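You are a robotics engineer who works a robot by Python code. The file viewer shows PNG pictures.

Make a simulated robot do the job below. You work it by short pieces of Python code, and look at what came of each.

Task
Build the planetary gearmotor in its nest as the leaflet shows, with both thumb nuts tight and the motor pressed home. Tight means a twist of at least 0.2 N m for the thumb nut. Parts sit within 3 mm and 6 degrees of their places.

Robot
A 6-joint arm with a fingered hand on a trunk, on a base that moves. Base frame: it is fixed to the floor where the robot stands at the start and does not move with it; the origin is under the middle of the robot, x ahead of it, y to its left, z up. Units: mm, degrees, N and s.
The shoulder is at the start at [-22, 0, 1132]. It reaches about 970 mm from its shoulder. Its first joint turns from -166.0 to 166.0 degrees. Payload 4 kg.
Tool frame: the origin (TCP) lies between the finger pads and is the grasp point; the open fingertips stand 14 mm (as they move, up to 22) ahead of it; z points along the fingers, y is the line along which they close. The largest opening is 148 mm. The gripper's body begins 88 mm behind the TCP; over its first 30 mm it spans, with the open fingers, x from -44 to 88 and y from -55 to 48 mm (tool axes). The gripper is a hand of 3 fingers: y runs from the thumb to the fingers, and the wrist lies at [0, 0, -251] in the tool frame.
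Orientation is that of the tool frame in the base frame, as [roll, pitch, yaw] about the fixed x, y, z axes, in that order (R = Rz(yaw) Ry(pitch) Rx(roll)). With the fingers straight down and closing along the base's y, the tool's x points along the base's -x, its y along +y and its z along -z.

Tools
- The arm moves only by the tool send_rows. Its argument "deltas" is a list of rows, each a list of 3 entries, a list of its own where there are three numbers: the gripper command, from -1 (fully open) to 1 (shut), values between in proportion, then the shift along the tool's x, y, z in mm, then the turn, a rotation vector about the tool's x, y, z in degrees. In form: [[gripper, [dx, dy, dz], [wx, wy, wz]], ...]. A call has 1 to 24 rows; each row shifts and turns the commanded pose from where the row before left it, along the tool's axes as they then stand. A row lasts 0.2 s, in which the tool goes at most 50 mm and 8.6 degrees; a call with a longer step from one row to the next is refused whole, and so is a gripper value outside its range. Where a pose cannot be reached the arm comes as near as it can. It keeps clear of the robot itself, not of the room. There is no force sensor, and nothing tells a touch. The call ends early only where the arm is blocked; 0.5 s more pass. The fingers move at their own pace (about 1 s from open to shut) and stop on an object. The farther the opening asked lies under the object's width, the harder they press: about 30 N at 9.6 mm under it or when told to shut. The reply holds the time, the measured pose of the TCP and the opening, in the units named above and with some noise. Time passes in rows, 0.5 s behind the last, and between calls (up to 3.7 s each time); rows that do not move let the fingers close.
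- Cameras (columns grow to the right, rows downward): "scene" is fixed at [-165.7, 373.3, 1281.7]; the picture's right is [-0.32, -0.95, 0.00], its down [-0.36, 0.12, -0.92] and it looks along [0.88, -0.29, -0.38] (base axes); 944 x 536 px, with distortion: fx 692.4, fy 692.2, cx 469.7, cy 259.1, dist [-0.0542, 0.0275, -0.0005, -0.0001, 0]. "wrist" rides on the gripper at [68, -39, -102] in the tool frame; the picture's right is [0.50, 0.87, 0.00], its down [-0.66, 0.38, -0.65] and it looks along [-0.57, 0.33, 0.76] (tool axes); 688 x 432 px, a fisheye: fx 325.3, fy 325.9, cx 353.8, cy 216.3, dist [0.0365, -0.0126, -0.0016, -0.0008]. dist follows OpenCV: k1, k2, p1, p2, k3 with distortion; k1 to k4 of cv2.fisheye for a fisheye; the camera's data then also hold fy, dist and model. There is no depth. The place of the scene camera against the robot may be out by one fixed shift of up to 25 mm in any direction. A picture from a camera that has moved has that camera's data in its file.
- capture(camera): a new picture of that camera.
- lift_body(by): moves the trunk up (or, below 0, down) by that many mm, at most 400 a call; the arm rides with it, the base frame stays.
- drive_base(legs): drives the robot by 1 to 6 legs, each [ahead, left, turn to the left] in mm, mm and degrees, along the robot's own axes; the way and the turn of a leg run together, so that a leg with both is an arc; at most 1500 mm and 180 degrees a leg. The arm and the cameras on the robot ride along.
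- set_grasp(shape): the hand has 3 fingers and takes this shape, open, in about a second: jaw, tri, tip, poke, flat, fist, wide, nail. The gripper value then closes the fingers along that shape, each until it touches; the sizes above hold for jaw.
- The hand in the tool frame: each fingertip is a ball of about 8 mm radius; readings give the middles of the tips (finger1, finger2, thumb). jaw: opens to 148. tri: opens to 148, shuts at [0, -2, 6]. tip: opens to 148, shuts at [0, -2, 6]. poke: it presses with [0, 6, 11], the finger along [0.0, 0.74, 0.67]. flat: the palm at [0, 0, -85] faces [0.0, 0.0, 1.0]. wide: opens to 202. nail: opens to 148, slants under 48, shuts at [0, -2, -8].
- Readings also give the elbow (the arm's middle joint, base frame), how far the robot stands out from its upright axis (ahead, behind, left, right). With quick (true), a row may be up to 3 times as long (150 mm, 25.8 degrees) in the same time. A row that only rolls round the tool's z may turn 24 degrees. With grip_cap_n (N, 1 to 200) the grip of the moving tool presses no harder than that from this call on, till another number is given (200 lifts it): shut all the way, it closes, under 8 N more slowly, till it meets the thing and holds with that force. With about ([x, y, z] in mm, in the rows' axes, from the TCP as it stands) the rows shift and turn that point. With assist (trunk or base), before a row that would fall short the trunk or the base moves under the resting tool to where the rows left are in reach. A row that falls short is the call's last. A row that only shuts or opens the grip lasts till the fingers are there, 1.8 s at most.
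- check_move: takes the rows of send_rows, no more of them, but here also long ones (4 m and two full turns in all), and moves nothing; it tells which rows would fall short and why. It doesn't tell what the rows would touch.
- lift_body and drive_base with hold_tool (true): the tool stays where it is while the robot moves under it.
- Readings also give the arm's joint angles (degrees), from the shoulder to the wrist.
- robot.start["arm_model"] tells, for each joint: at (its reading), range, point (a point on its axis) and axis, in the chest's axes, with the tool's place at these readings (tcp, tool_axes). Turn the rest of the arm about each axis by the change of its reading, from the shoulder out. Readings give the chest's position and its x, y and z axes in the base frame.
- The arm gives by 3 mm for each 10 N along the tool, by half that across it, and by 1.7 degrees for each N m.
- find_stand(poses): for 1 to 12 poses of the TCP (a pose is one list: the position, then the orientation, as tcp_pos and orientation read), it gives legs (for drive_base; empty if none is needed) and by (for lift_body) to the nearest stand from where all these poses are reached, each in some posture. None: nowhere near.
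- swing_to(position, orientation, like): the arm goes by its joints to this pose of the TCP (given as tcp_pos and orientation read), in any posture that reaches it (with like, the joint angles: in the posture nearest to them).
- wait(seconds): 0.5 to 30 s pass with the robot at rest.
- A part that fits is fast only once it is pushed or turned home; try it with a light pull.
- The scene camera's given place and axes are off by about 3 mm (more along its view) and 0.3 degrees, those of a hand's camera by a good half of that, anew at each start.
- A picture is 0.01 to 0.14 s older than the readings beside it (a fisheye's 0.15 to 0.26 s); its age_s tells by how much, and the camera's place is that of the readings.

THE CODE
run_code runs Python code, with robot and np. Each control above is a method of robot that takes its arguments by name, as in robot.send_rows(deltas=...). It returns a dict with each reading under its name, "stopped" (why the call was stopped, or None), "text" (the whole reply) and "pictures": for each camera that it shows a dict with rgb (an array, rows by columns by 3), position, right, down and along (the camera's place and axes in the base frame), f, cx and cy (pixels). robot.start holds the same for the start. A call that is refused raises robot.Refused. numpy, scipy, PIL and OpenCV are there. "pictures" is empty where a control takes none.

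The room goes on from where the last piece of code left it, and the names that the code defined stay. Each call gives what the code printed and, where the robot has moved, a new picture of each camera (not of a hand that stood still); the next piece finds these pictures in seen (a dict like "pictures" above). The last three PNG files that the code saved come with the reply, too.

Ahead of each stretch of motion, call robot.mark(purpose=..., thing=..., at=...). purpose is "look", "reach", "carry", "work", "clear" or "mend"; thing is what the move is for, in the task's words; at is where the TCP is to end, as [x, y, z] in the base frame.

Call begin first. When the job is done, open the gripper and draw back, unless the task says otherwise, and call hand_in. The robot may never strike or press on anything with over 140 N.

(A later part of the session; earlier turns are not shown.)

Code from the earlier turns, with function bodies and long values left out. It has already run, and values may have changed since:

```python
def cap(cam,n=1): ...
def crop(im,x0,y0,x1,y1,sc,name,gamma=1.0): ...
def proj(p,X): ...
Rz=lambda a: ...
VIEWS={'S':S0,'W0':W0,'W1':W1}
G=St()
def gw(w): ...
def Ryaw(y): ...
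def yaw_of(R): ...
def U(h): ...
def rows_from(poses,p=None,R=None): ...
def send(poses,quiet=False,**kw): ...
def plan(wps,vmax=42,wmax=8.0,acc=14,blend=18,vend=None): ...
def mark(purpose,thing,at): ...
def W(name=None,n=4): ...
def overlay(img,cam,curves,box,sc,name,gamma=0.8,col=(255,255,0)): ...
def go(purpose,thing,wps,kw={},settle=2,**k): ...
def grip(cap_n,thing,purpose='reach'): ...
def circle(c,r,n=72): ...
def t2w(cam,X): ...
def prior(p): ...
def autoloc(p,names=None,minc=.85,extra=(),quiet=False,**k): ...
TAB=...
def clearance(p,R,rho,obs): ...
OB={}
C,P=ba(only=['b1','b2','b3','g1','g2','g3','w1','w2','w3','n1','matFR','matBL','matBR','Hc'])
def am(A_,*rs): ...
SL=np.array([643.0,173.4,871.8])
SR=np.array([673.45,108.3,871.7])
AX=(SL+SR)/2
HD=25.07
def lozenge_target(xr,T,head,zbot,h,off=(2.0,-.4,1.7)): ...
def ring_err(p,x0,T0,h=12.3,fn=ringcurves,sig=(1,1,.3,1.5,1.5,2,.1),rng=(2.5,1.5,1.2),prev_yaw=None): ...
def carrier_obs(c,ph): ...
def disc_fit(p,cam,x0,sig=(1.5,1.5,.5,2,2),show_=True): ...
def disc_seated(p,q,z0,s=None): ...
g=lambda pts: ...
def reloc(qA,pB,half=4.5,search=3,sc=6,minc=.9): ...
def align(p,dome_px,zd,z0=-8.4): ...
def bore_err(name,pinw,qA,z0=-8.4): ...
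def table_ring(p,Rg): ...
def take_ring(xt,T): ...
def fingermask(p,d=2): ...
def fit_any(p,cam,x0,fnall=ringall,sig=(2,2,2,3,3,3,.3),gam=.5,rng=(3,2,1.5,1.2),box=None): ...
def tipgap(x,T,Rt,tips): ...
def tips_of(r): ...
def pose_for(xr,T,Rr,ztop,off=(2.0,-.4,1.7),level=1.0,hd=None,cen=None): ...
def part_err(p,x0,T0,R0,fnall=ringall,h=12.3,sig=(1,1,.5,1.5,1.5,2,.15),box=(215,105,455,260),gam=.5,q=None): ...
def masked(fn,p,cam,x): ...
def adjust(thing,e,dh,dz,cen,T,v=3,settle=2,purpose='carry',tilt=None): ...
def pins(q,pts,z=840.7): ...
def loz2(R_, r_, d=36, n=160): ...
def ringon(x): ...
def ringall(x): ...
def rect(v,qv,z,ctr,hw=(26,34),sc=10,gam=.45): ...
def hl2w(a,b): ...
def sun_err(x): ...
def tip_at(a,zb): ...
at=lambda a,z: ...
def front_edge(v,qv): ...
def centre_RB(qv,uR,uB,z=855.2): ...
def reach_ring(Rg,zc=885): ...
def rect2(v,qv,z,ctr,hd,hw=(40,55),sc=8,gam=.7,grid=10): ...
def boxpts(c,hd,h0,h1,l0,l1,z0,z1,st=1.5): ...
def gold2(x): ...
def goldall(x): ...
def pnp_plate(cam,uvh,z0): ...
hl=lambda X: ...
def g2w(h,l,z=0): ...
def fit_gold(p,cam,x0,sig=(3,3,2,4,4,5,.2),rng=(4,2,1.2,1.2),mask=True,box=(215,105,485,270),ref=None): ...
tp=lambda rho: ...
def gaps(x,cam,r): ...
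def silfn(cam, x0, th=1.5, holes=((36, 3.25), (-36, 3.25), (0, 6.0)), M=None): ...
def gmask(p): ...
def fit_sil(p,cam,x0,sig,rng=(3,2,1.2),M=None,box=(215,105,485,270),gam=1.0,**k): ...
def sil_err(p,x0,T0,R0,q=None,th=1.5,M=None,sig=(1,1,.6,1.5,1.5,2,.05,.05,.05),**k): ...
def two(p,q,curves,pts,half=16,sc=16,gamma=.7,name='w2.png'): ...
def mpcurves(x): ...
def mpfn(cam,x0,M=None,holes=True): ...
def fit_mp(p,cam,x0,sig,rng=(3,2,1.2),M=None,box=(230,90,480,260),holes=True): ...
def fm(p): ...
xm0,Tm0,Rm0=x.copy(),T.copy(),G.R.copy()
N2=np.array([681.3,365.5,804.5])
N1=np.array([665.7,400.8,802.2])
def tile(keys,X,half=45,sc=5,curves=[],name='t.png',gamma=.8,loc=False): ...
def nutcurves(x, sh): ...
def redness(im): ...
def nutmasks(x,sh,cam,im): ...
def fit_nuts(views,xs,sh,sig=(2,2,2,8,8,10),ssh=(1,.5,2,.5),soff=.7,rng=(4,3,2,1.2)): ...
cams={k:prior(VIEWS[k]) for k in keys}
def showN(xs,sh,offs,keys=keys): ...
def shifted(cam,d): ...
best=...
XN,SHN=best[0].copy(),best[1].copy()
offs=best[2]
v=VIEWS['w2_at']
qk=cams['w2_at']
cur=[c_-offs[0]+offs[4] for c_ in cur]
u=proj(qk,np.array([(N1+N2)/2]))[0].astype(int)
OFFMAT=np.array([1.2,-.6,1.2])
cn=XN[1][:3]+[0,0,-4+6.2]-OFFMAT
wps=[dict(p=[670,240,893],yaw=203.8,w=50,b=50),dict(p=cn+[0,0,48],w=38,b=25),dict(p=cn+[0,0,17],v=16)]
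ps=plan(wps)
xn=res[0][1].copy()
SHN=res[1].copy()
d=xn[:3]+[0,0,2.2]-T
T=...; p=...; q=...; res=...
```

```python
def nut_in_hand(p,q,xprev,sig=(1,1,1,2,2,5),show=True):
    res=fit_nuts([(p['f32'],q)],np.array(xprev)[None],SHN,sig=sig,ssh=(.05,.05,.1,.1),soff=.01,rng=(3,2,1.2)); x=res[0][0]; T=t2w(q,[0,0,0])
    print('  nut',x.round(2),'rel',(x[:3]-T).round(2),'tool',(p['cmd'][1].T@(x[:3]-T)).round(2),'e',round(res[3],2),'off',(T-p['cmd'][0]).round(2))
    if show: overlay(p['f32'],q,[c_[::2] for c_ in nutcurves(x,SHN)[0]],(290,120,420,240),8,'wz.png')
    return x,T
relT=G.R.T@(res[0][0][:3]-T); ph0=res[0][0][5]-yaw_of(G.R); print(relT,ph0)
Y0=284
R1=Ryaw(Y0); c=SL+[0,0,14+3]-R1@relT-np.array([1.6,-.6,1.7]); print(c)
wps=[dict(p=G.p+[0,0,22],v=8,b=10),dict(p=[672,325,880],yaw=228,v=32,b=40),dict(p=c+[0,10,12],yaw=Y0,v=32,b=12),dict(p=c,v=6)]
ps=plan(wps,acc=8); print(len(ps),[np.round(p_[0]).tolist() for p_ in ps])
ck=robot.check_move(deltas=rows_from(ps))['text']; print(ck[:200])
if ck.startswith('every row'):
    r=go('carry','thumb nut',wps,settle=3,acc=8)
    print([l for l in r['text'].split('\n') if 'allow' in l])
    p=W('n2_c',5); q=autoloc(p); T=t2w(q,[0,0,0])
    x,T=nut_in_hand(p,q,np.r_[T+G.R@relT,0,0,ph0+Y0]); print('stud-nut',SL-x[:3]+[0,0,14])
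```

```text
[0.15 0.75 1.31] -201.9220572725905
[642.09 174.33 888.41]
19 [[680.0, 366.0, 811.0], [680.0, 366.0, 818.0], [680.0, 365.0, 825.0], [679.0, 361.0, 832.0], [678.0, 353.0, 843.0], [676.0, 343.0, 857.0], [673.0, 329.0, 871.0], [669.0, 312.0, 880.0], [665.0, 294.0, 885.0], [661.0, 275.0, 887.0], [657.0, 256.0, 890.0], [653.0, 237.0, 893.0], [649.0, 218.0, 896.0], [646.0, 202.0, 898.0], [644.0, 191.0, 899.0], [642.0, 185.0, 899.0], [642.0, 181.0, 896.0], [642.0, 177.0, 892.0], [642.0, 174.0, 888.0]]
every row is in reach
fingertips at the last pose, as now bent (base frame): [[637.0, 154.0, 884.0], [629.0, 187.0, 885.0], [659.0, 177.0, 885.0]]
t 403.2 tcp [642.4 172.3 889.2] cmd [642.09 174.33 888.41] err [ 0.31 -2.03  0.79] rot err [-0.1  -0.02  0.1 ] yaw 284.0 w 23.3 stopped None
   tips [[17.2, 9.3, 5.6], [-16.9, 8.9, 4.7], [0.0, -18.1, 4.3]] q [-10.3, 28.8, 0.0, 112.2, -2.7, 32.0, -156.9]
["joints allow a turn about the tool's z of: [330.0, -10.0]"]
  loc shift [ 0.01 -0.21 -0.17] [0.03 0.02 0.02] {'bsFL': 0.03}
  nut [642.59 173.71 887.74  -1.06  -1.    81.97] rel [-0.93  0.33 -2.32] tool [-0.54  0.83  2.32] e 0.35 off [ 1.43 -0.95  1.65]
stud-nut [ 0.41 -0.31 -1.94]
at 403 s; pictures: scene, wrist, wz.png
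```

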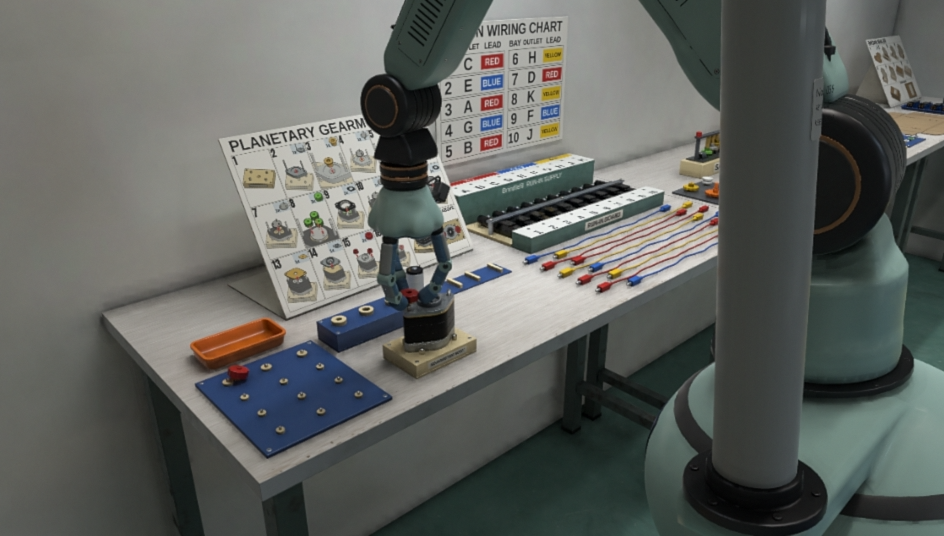

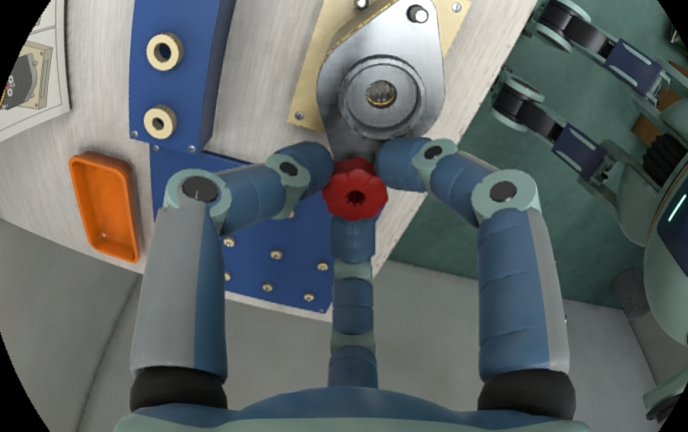

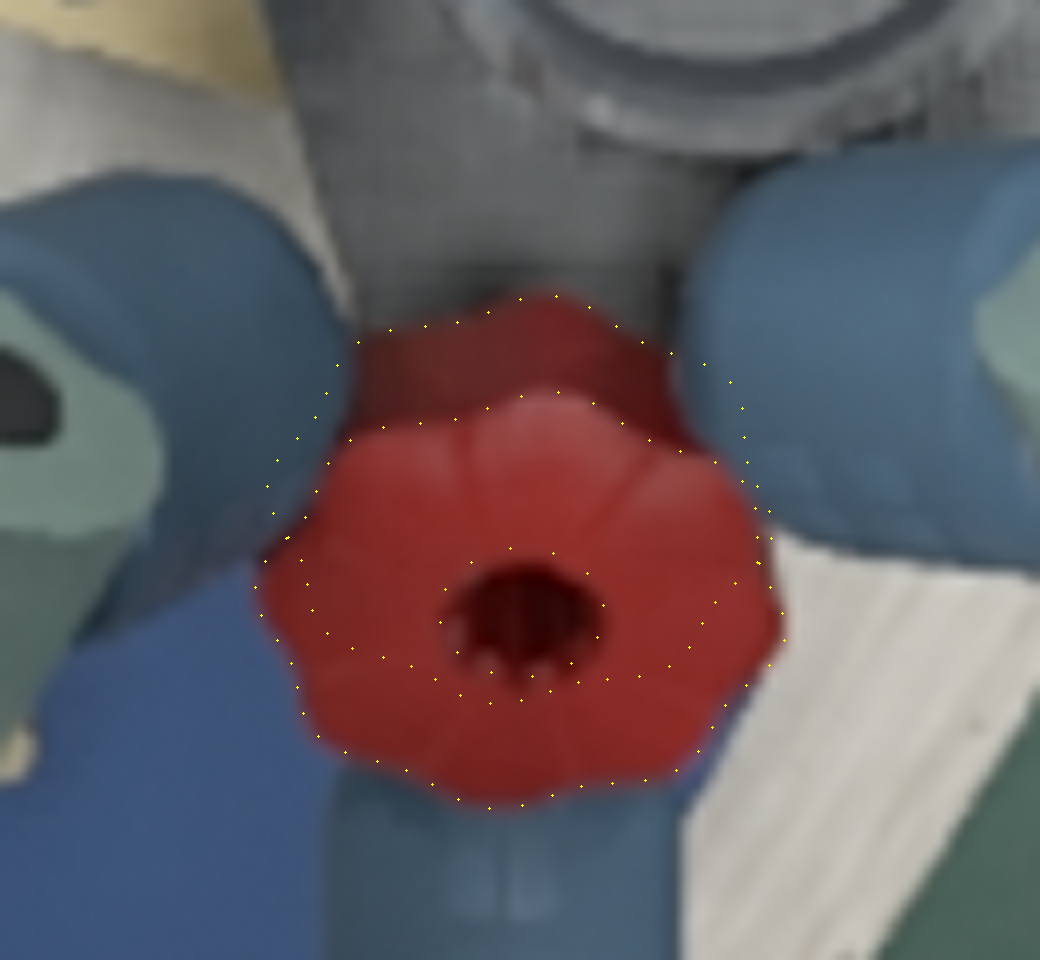

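```python
XMP=np.r_[AX[:2],862.0,0,0,HD,xm0[6:]]
cur=[circle(SR,2.2,16),circle(P['nsBL'],2.5,12),circle(P['nsFR'],2.5,12),circle(P['nsBR'],2.5,12)]+[c_[::2] for i,c_ in enumerate(mpcurves(XMP)) if i in (0,4,5)]
overlay(p['f32'],q,cur,(280,0,480,160),6,'w2.png',gamma=.9)
s=cap('scene',8); xq=np.r_[T+G.R@np.array([0,.7,1.6]),0,0,ph0+Y0]
overlay(s['f32'],C['S'],[c_[::4] for c_ in nutcurves(xq,SHN)[0][:2]]+[circle(SL,2.9,12),circle(SR,2.9,12)],(385,275,460,330),14,'s2.png',gamma=.6)
```

```text
at 403 s; pictures: w2.png, s2.png
```

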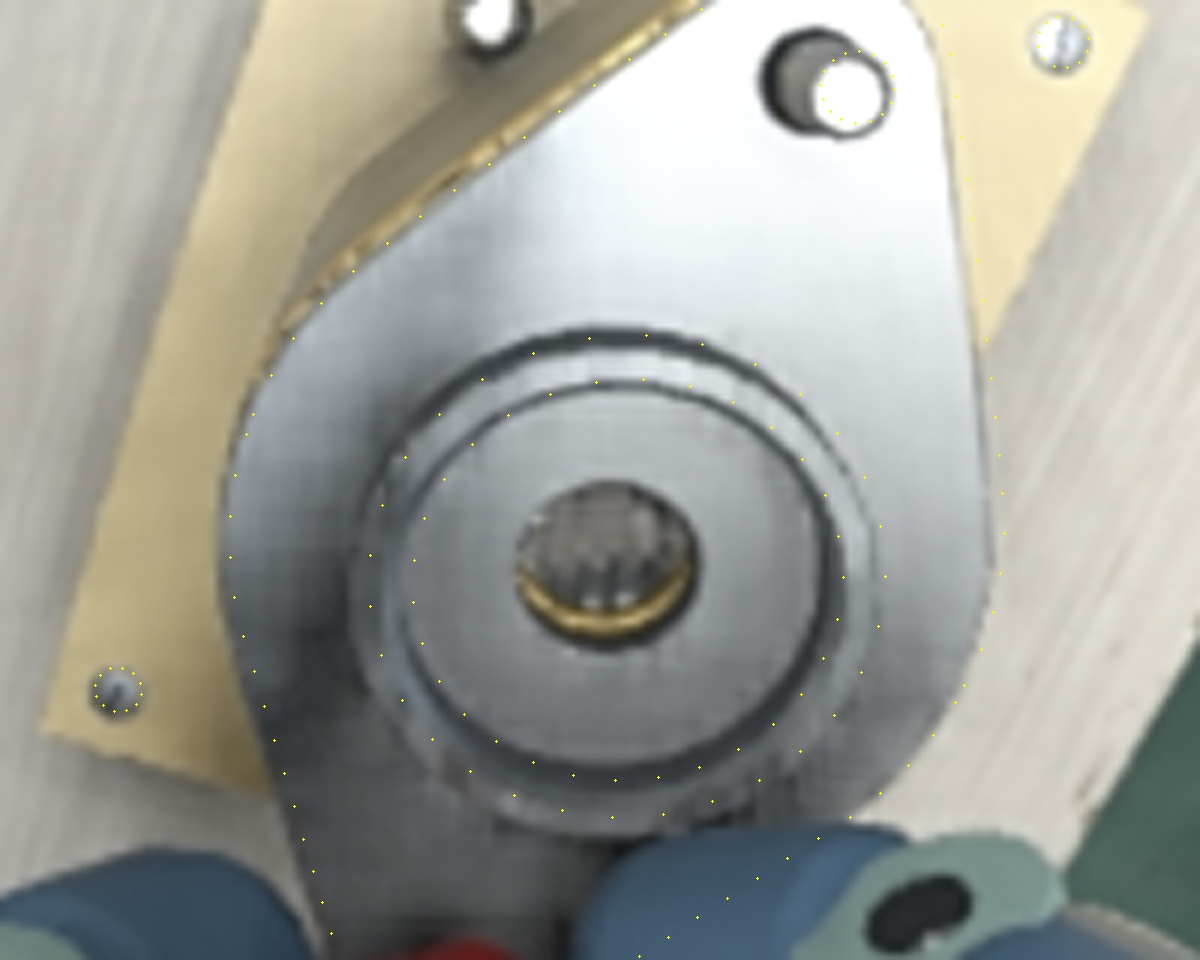

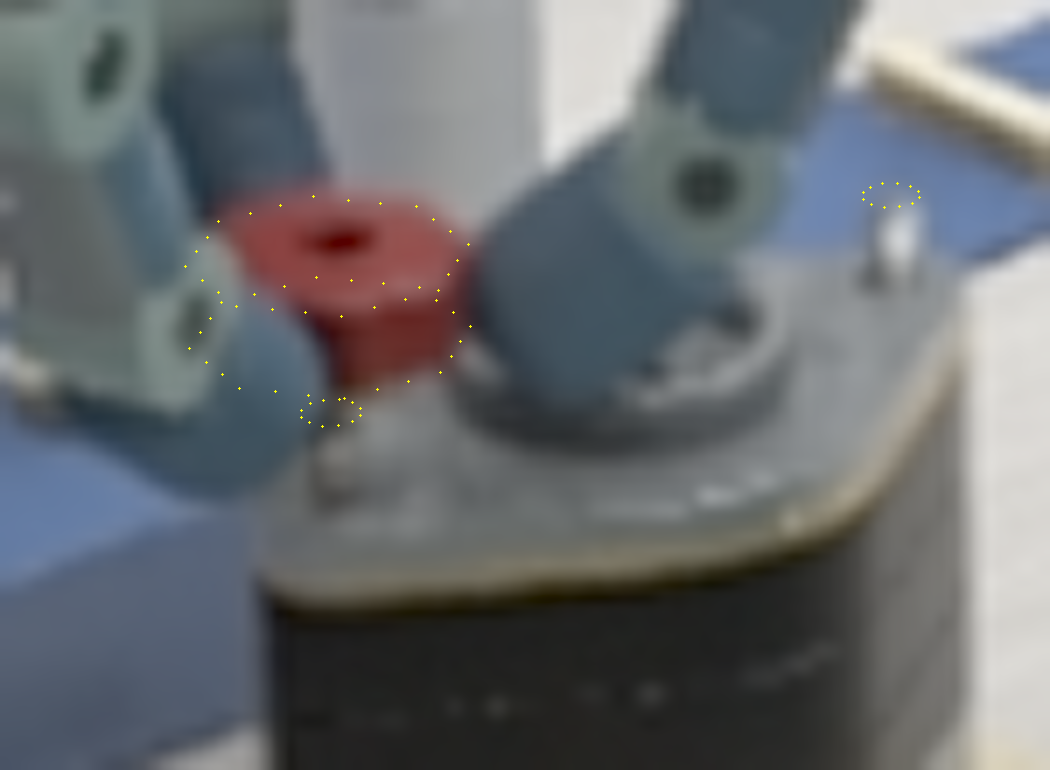

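```python
SLn=SL+[.15,.5,0]; SRn=SR+[.1,.5,0]
p1=G.p+[.28,.72,0]
r=go('carry','thumb nut',[dict(p=p1+[0,0,-1.2],v=1.2,b=.5),dict(p=p1+[0,0,-5.2],v=1.2)],settle=3,acc=3)
def blobc(p,uv,rad=6,bright=True):
    x0,y0=np.round(uv).astype(int)-rad; sub=p['f32'][max(y0,0):y0+2*rad+1,x0:x0+2*rad+1].mean(2); y0=max(y0,0)
    w_=np.clip((sub-(sub.max()*.75+sub.min()*.25)) if bright else ((sub.min()*.6+np.median(sub)*.4)-sub),0,None); yy,xx_=np.mgrid[:sub.shape[0],:sub.shape[1]]
    return np.array([x0+(w_*xx_).sum()/w_.sum(),y0+(w_*yy).sum()/w_.sum()])
p=W('n2_d',5); q=autoloc(p); T=t2w(q,[0,0,0])
x,T=nut_in_hand(p,q,np.r_[T+G.R@[0,.7,1.6],0,0,ph0+Y0]); print('stud-nut',SLn-x[:3]+[0,0,14])
s=cap('scene',8); xq=np.r_[SL+[0,0,12],0,0,ph0+Y0]
overlay(s['f32'],C['S'],[c_[::4] for c_ in nutcurves(xq,SHN)[0][:2]]+[circle(SL,2.9,12),circle(SR,2.9,12)],(385,275,460,330),14,'s2.png',gamma=.6)
overlay(p['f32'],q,cur,(280,0,480,160),6,'w2.png',gamma=.9)
```

```text
t 405.1 tcp [643.5 174.1 885.3] cmd [642.37 175.05 883.21] err [ 1.13 -0.95  2.09] rot err [-0.1  -0.02  0.1 ] yaw 284.0 w 22.8 stopped None
   tips [[17.2, 9.3, 5.6], [-15.8, 9.5, 5.0], [-0.4, -17.8, 6.6]] q [-10.3, 29.4, 0.0, 112.0, -2.7, 31.5, -156.7]
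  loc shift [-0.22  0.26  0.2 ] [-0.05  0.   -0.03] {'bsFL': 0.04}
  nut [643.   175.12 882.55  -0.4    0.89  82.6 ] rel [-0.75  0.42 -2.65] tool [-0.59  0.62  2.65] e 0.35 off [ 1.37 -0.35  2.  ]
stud-nut [ 0.15 -1.22  3.25]
at 405 s; pictures: scene, wrist, wz.png, s2.png, w2.png
```

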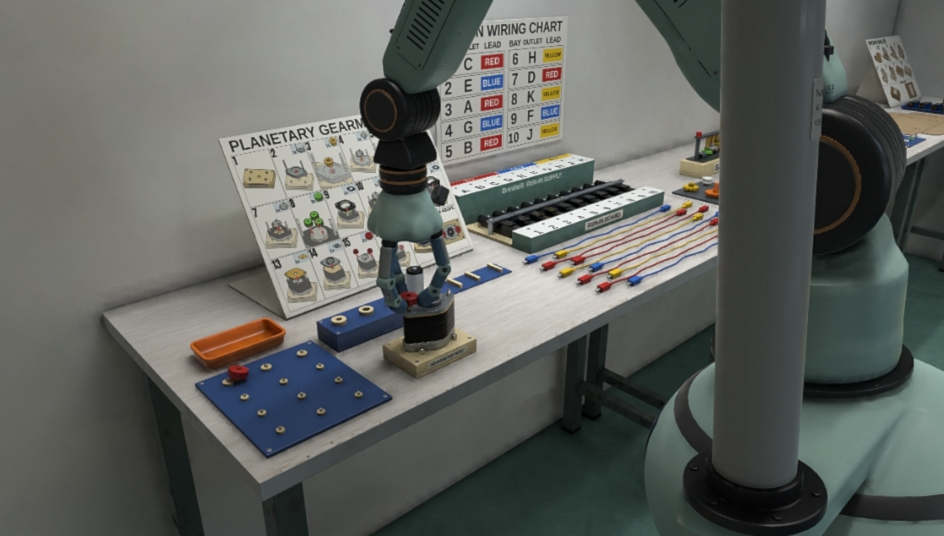

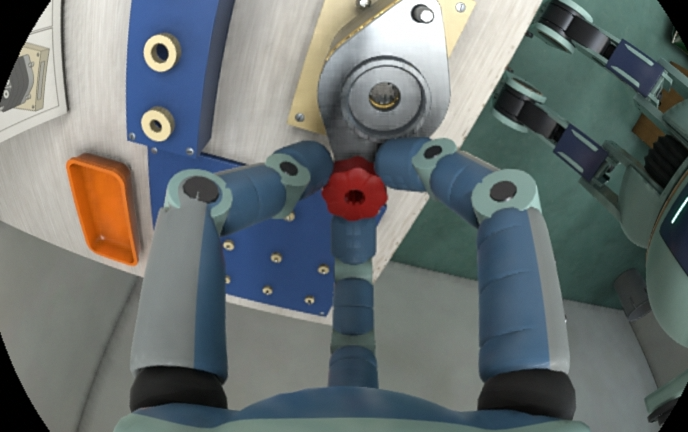

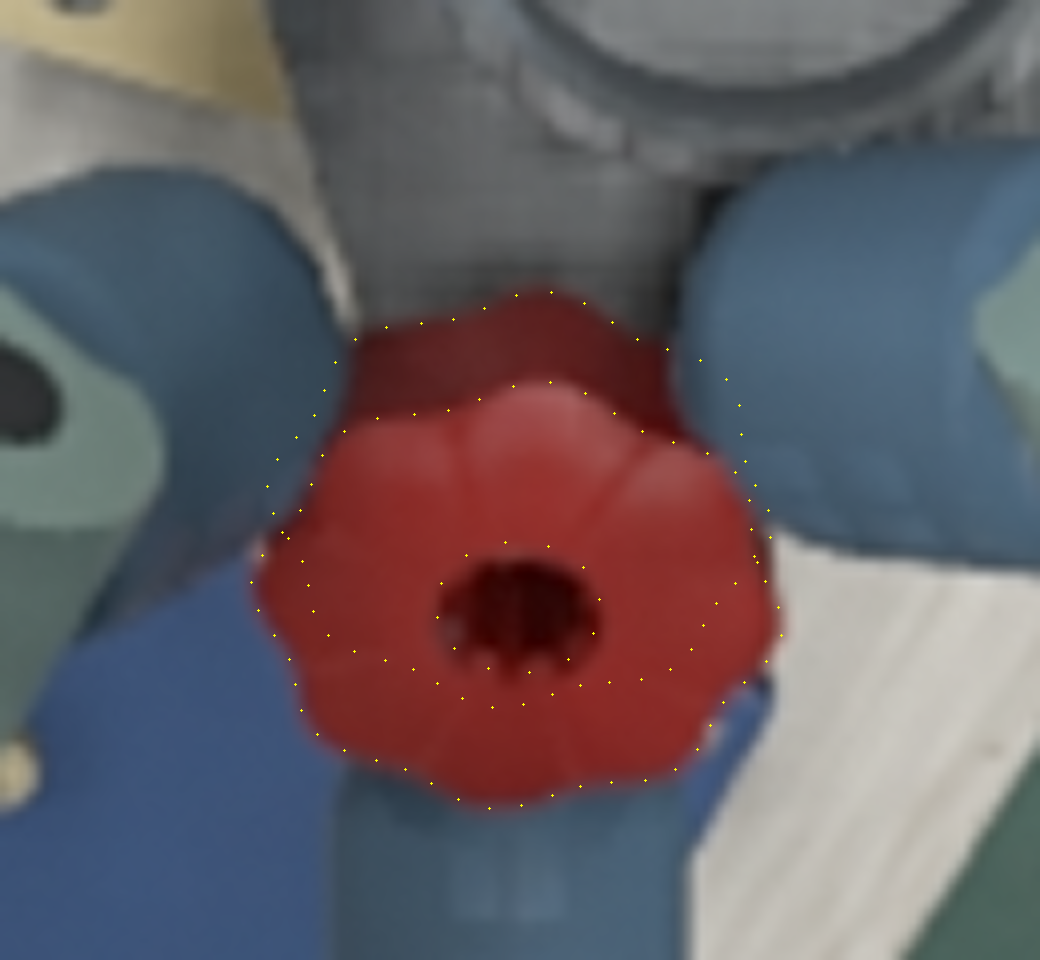

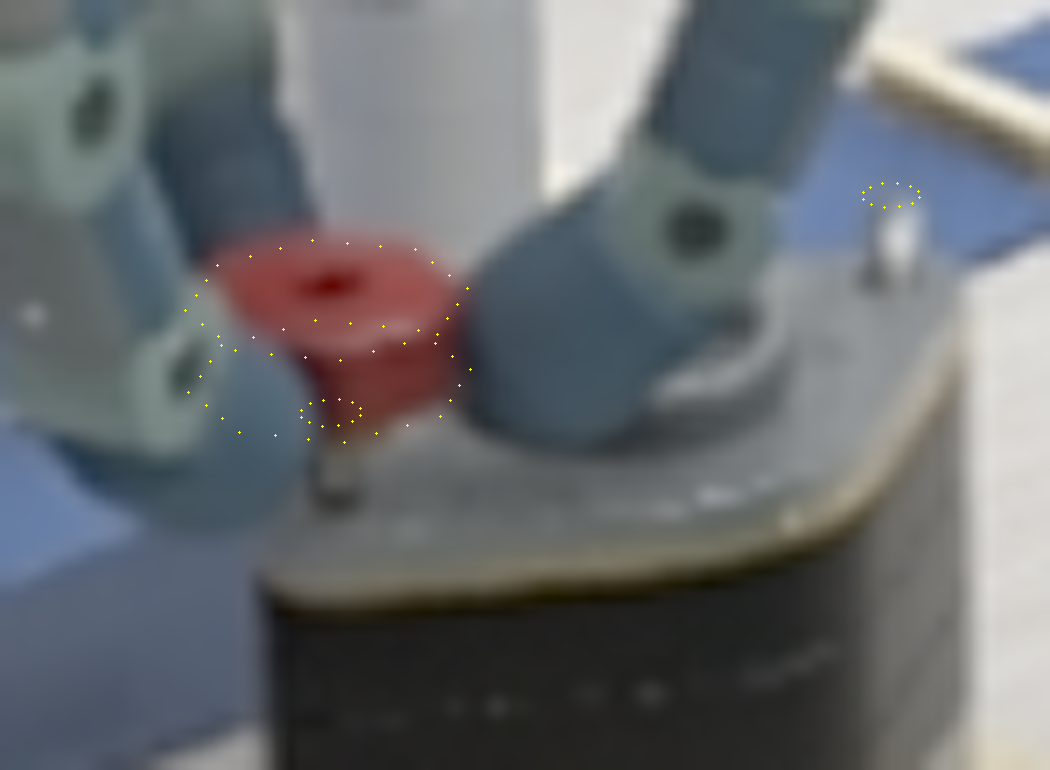

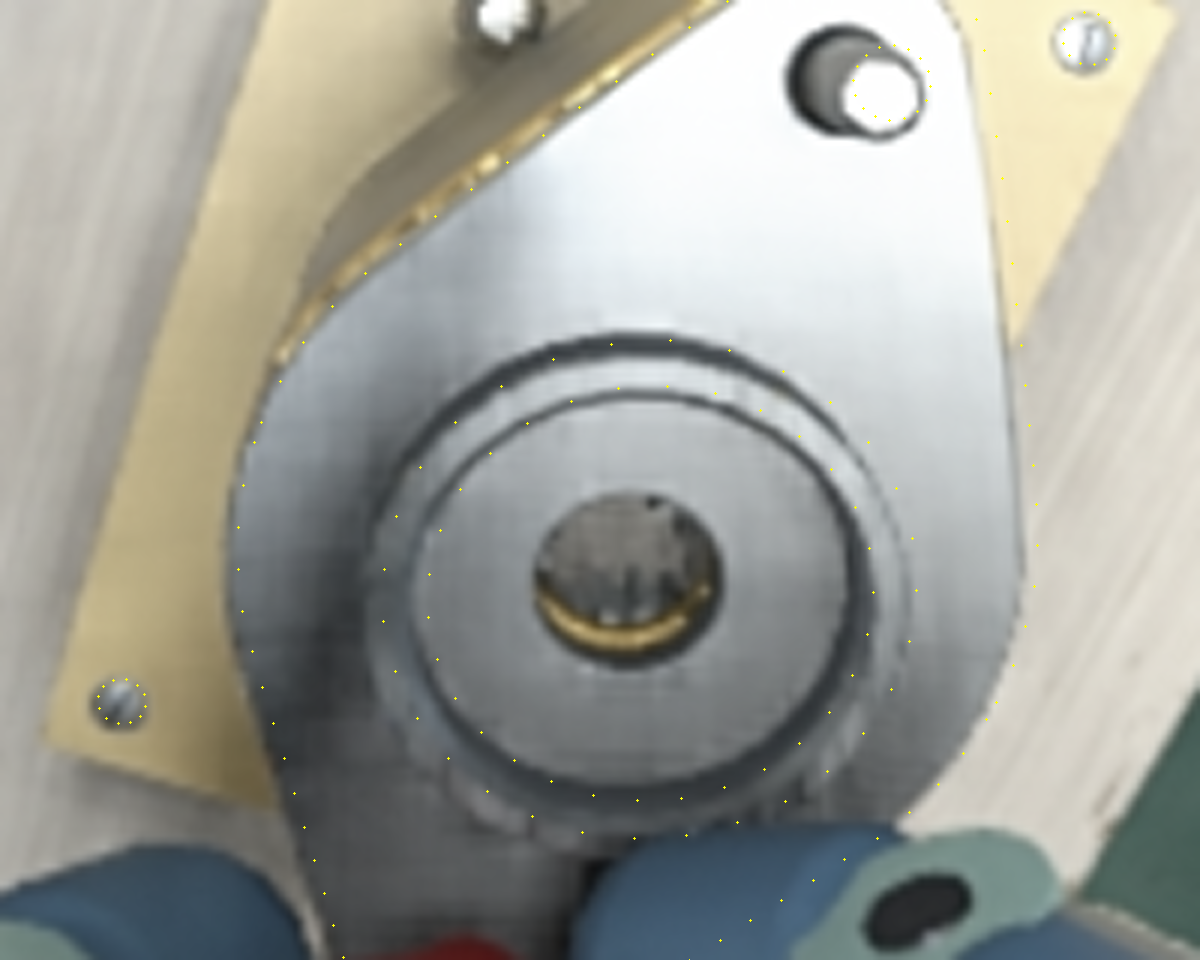

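```python
def angs(total,vmax,acc):
    n=1
    while True:
        v=np.minimum(np.minimum(acc*(np.arange(n)+.7),acc*(n-np.arange(n)-.3)),vmax)
        if v.sum()>=abs(total): break
        n+=1
    return np.cumsum(v)*total/v.sum()
def turn_about(thing,dyaw,axis_tool,dz=0,vmax=14,acc=5,settle=3,purpose='work',zfrac=1.):
    A=G.p+G.R@np.r_[axis_tool,0]; ps=[]
    for a in angs(dyaw,vmax,acc):
        R_=Rz(a)@G.R; ps.append((A-R_@np.r_[axis_tool,0]+[0,0,dz*min(1,a/dyaw/zfrac)],R_,G.g))
    mark(purpose,thing,ps[-1][0]); return send(ps+[ps[-1]]*settle,quick=True)
r=turn_about('thumb nut',-160,[.2,.7],dz=-.8,zfrac=.4,settle=2)
p=W('n2_e',4); q=autoloc(p); T=t2w(q,[0,0,0])
x,T=nut_in_hand(p,q,np.r_[T+G.R@[0,.7,2],0,0,ph0+yaw_of(G.R)]); print('stud-nut',SLn-x[:3]+[0,0,14])
s=cap('scene',8)
overlay(s['f32'],C['S'],[c_[::4] for c_ in nutcurves(xq,SHN)[0][:2]]+[circle(SL,2.9,12),circle(SR,2.9,12)],(385,275,460,330),14,'s2.png',gamma=.6)
```

```text
t 408.4 tcp [642.  172.4 884.7] cmd [641.27 174.13 882.41] err [ 0.73 -1.73  2.29] rot err [0.08 0.06 0.3 ] yaw 124.0 w 22.2 stopped None
   tips [[17.2, 9.3, 5.6], [-17.1, 8.3, 4.2], [-0.4, -17.8, 6.6]] q [-10.2, 29.4, 0.0, 112.5, -2.2, 31.0, 2.5]
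  loc shift [-0.16 -0.72 -0.29] [ 0.   -0.12 -0.02] {'bsFL': 0.07}
  nut [643.97 173.47 881.9    0.05  -0.3  -78.3 ] rel [ 0.65  0.05 -2.14] tool [-0.33  0.57  2.14] e 0.35 off [ 2.04 -0.71  1.62]
stud-nut [-0.82  0.43  3.9 ]
at 408 s; pictures: scene, wrist, wz.png, s2.png
```

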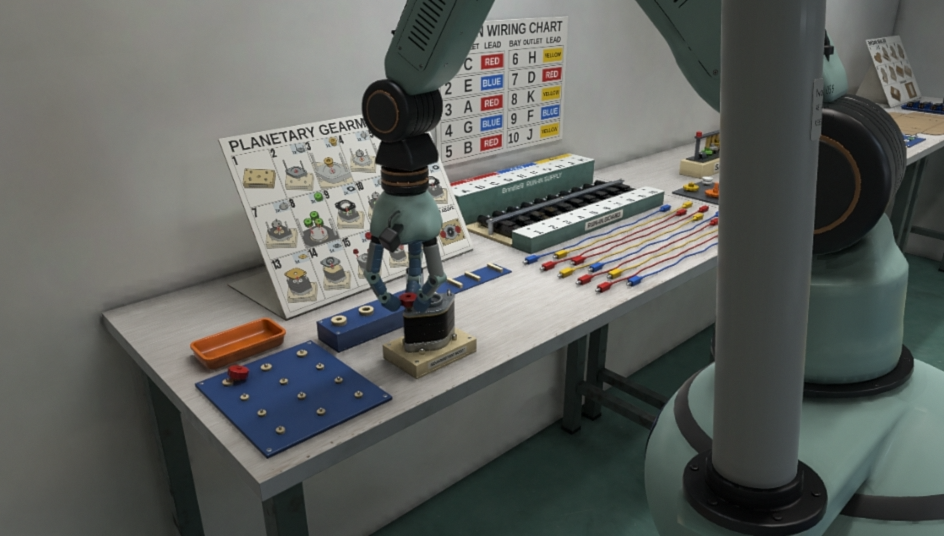

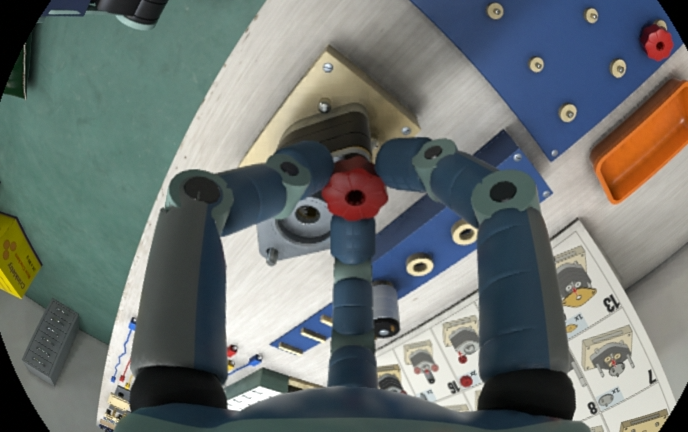

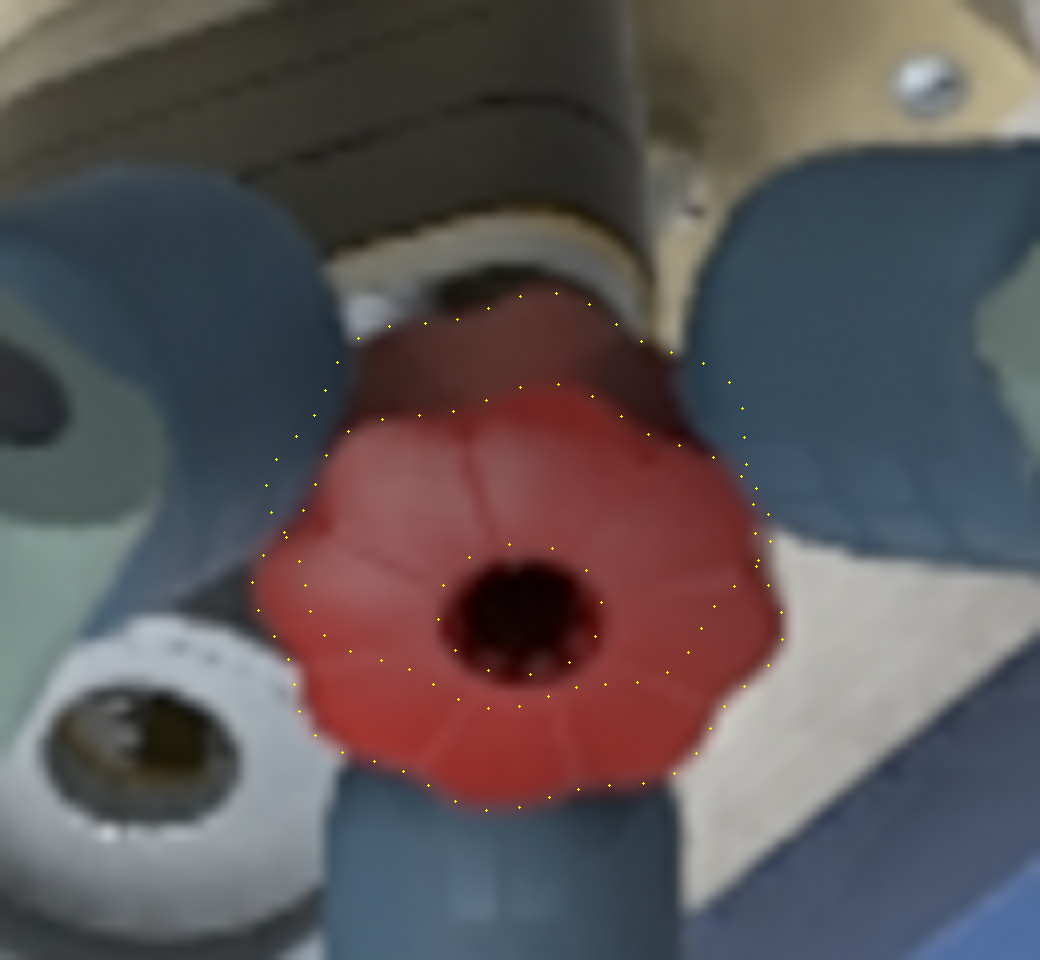

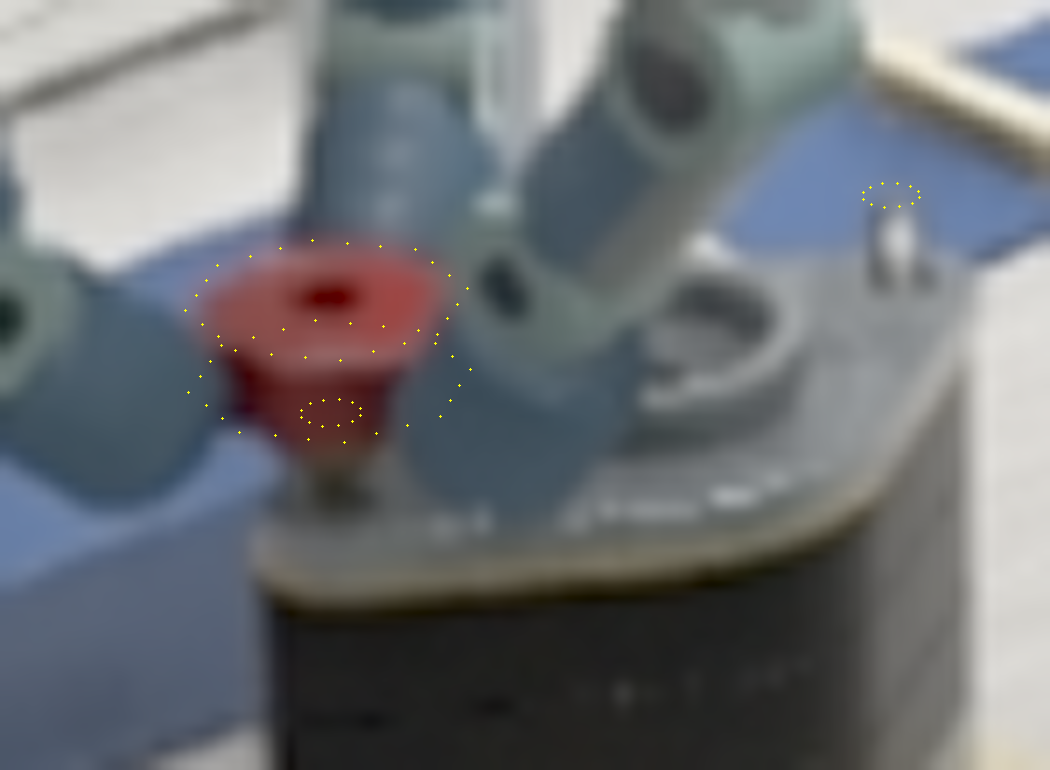

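```python
def turn_about(thing,dyaw,axis_tool,d=(0,0,0),vmax=14,acc=5,settle=3,purpose='work',zfrac=1.):
    A=G.p+G.R@np.r_[axis_tool,0]; ps=[]
    for a in angs(dyaw,vmax,acc):
        R_=Rz(a)@G.R; ps.append((A-R_@np.r_[axis_tool,0]+np.array(d)*min(1,a/dyaw/zfrac),R_,G.g))
    mark(purpose,thing,ps[-1][0]); return send(ps+[ps[-1]]*settle,quick=True)
r=turn_about('thumb nut',-160,[.1,.65],d=(-.2,-.4,-.2),zfrac=.3,settle=2)
print([l for l in r['text'].split('\n') if 'allow' in l])
p=W('n2_f',4); q=autoloc(p); T=t2w(q,[0,0,0])
x,T=nut_in_hand(p,q,np.r_[T+G.R@[0,.7,2],0,0,ph0+yaw_of(G.R)]); print('stud-nut',SLn-x[:3]+[0,0,14])
s=cap('scene',8)
overlay(s['f32'],C['S'],[c_[::4] for c_ in nutcurves(xq,SHN)[0][:2]]+[circle(SL,2.9,12),circle(SR,2.9,12)],(385,275,460,330),14,'s2.png',gamma=.6)
```

```text
t 411.7 tcp [642.6 173.8 884.2] cmd [641.86 174.76 882.21] err [ 0.74 -0.96  1.99] rot err [0.04 0.22 0.4 ] yaw 324.0 w 22.2 stopped None
   tips [[16.8, 9.4, 6.3], [-15.7, 8.9, 4.7], [-0.4, -17.8, 6.6]] q [-10.2, 29.5, 0.0, 112.1, -2.2, 31.4, 162.4]
["joints allow a turn about the tool's z of: [10.0, -330.0]"]
no landmarks
  nut [642.5  173.74 881.79  -0.58   0.73 121.75] rel [-0.7  -0.21 -2.61] tool [-0.44  0.58  2.61] e 0.36 off [ 1.34 -0.81  2.19]
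stud-nut [0.65 0.16 4.01]
at 412 s; pictures: scene, wrist, wz.png, s2.png
```

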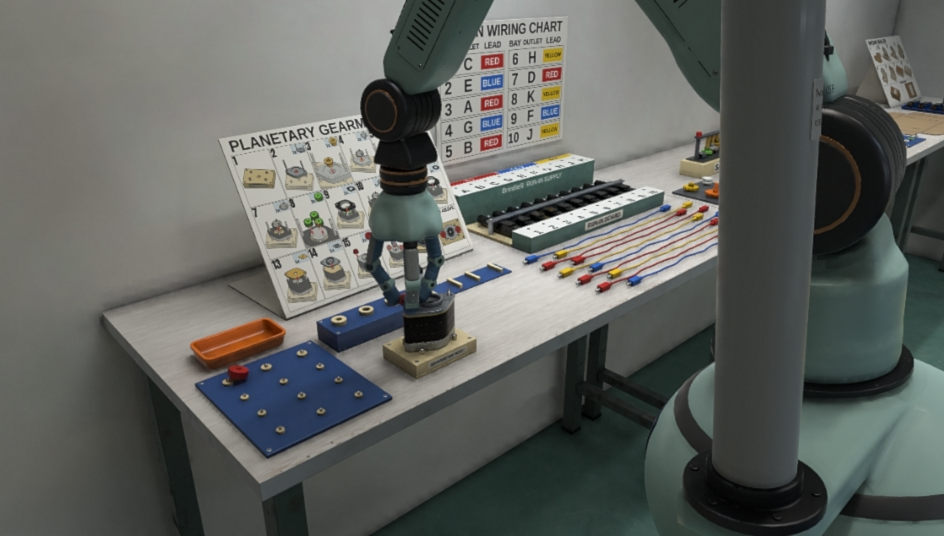

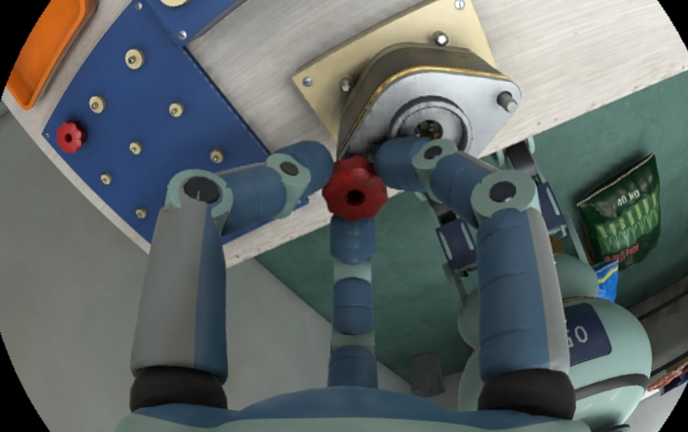

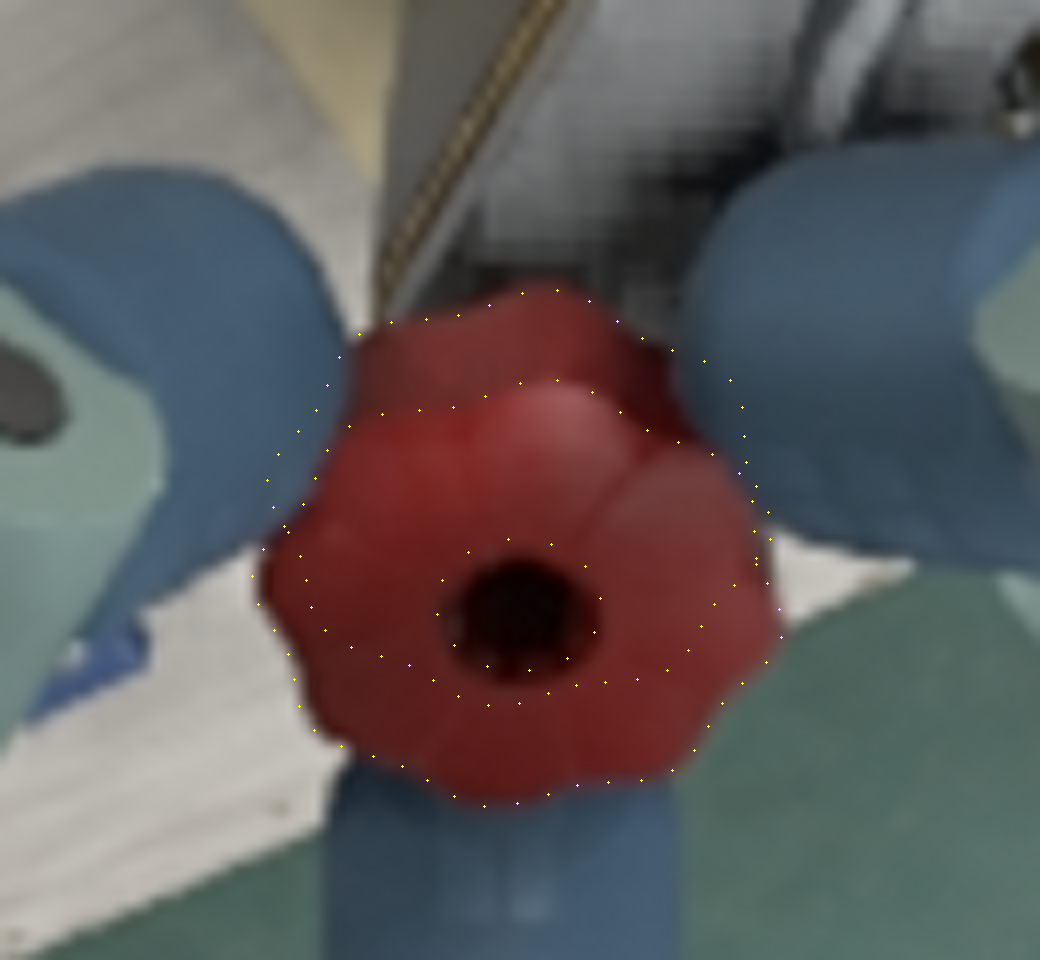

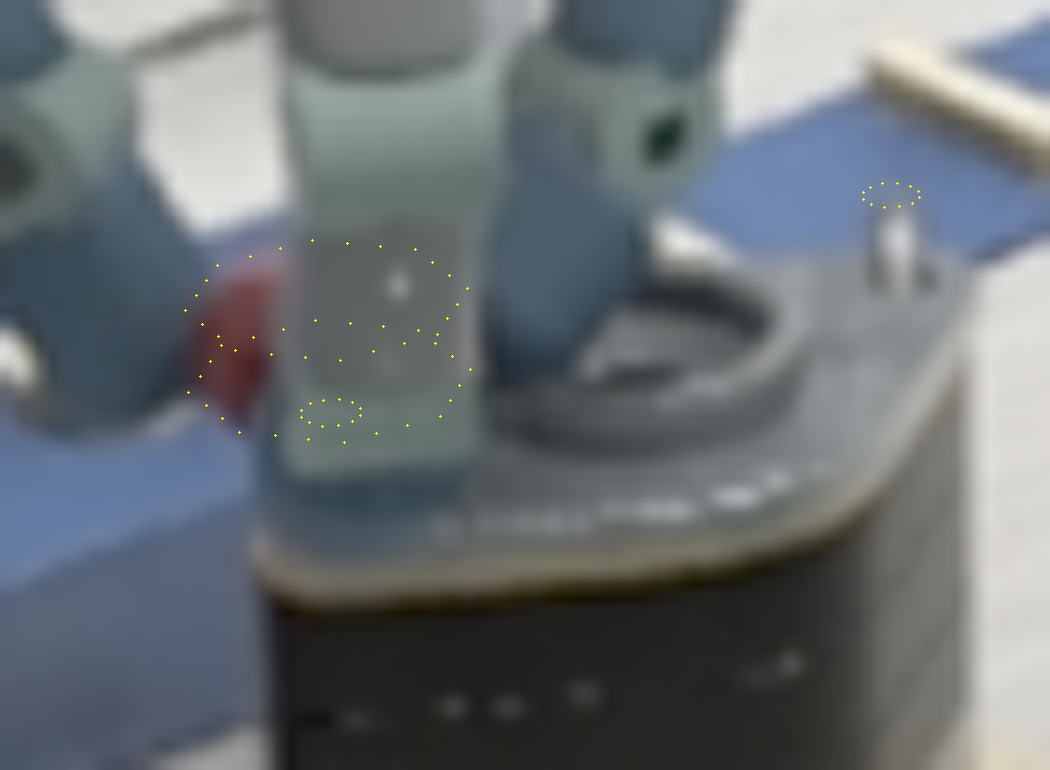

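```python
def rewind(thing,yaw_to_delta,d=(0,0,0),w=33,up=1.2,settle=2,vmax=24,acc=10):
    p0,R0_=G.p.copy(),G.R.copy(); ps=[(p0,R0_,gw(w))]
    for a in angs(yaw_to_delta,vmax,acc):
        f=a/yaw_to_delta; ps.append((p0+np.array(d)*f+[0,0,up*min(1,f*8,(1-f)*8)],Rz(a)@R0_,gw(w)))
    mark('work',thing,ps[-1][0]); return send(ps+[ps[-1]]*settle,quick=True,grip_cap_n=200)
A=G.p+G.R@np.array([.1,.65,0]); print(A)
r=rewind('thumb nut',320,d=A-G.p+[0,0,.3],settle=3)
p=W('n2_g',5); q=autoloc(p); T=t2w(q,[0,0,0])
best=None
for ph in (0,15,30):
    res=fit_nuts([(p['f32'],q)],np.r_[SLn[:2],882.5,0,0,ph][None],SHN,sig=(1,1,2,2,2,10),ssh=(.05,.05,.1,.1),soff=.01,rng=(4,3,2,1.2)); print(res[0].round(2),res[3])
    if best is None or res[3]<best[3]: best=res
x,T=nut_in_hand(p,q,best[0][0])
s=cap('scene',8)
overlay(s['f32'],C['S'],[c_[::4] for c_ in nutcurves(xq,SHN)[0][:2]]+[circle(SL,2.9,12),circle(SR,2.9,12)],(385,275,460,330),14,'s2.png',gamma=.6)
```

```text
[641.56 174.17 882.21]
t 416.8 tcp [642.4 174.1 884.3] cmd [641.56 174.17 882.51] err [ 0.84 -0.07  1.79] rot err [-0.1  -0.02  0.5 ] yaw 284.0 w 33.2 stopped None
   tips [[21.6, 11.3, 5.8], [-22.2, 13.0, 6.0], [-0.4, -23.8, 6.7]] q [-10.3, 29.5, 0.0, 112.1, -2.6, 31.3, -157.2]
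  loc shift [0.35 0.12 0.52] [-0.04 -0.06  0.  ] {'bsFL': 0.09, 'matFR': 0.07}
Traceback (most recent call last):
  File "code280", line 11, in <module>
    res=fit_nuts([(p['f32'],q)],np.r_[SLn[:2],882.5,0,0,ph][None],SHN,sig=(1,1,2,2,2,10),ssh=(.05,.05,.1,.1),soff=.01,rng=(4,3,2,1.2)); print(res[0].round(2),res[3])
  File "code270", line 38, in fit_nuts
    r_=least_squares(f,y,loss='soft_l1'); y=r_.x
  File "code270", line 37, in f
    return np.r_[np.concatenate(out),(y-x0)/sg]
                 ~~~~~~~~~~~~~~^^^^^
ValueError: need at least one array to concatenate
at 417 s; pictures: scene, wrist
```

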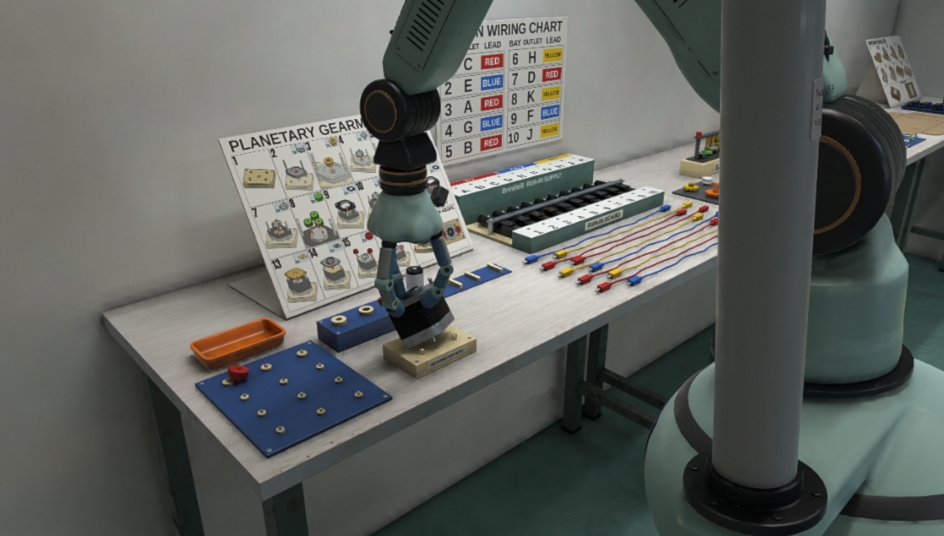

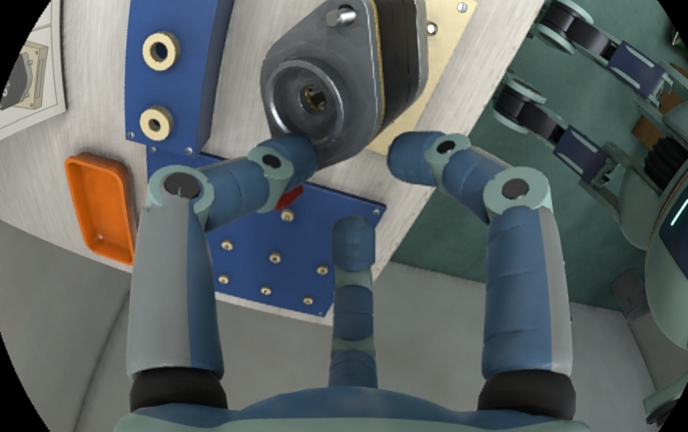

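```python
print(G.last['text'])
s=cap('scene',10); VIEWS['tipS']=s; crop(s['f32'],365,255,485,385,8,'s2.png',.6)
p=W('tip_a',8); crop(p['f32'],230,0,480,240,5,'w2.png',.6)
print(np.abs(p['f32']-VIEWS['n2_g']['f32']).mean())
```

```text
time: 416.8
tcp_pos: [642.4, 174.1, 884.3]
orientation: [-180.0, -0.1, -75.5]
width: 33.2
shape: jaw
fingertips: [[21.6, 11.3, 5.8], [-22.2, 13.0, 6.0], [-0.4, -23.8, 6.7]]
joint angles: [-10.3, 29.5, 0.0, 112.1, -2.6, 31.3, -157.2]
elbow: [474.7, 49.3, 1410.4]
joints allow a turn about the tool's z of: [330.0, -10.0]
trunk travel left (down, up): [-281.0, 36.0]
robot x, y, heading: [280.0, -85.6, 24.7]
stands out: [503.0, 273.0, 348.0, 260.0]
chest position: [234.4, -105.3, 1136.5]
chest axes: [[0.9009, 0.4155, -0.1256], [-0.4189, 0.9081, 0.0], [0.114, 0.0526, 0.9921]]
1.0755103
at 417 s; pictures: s2.png, w2.png
```

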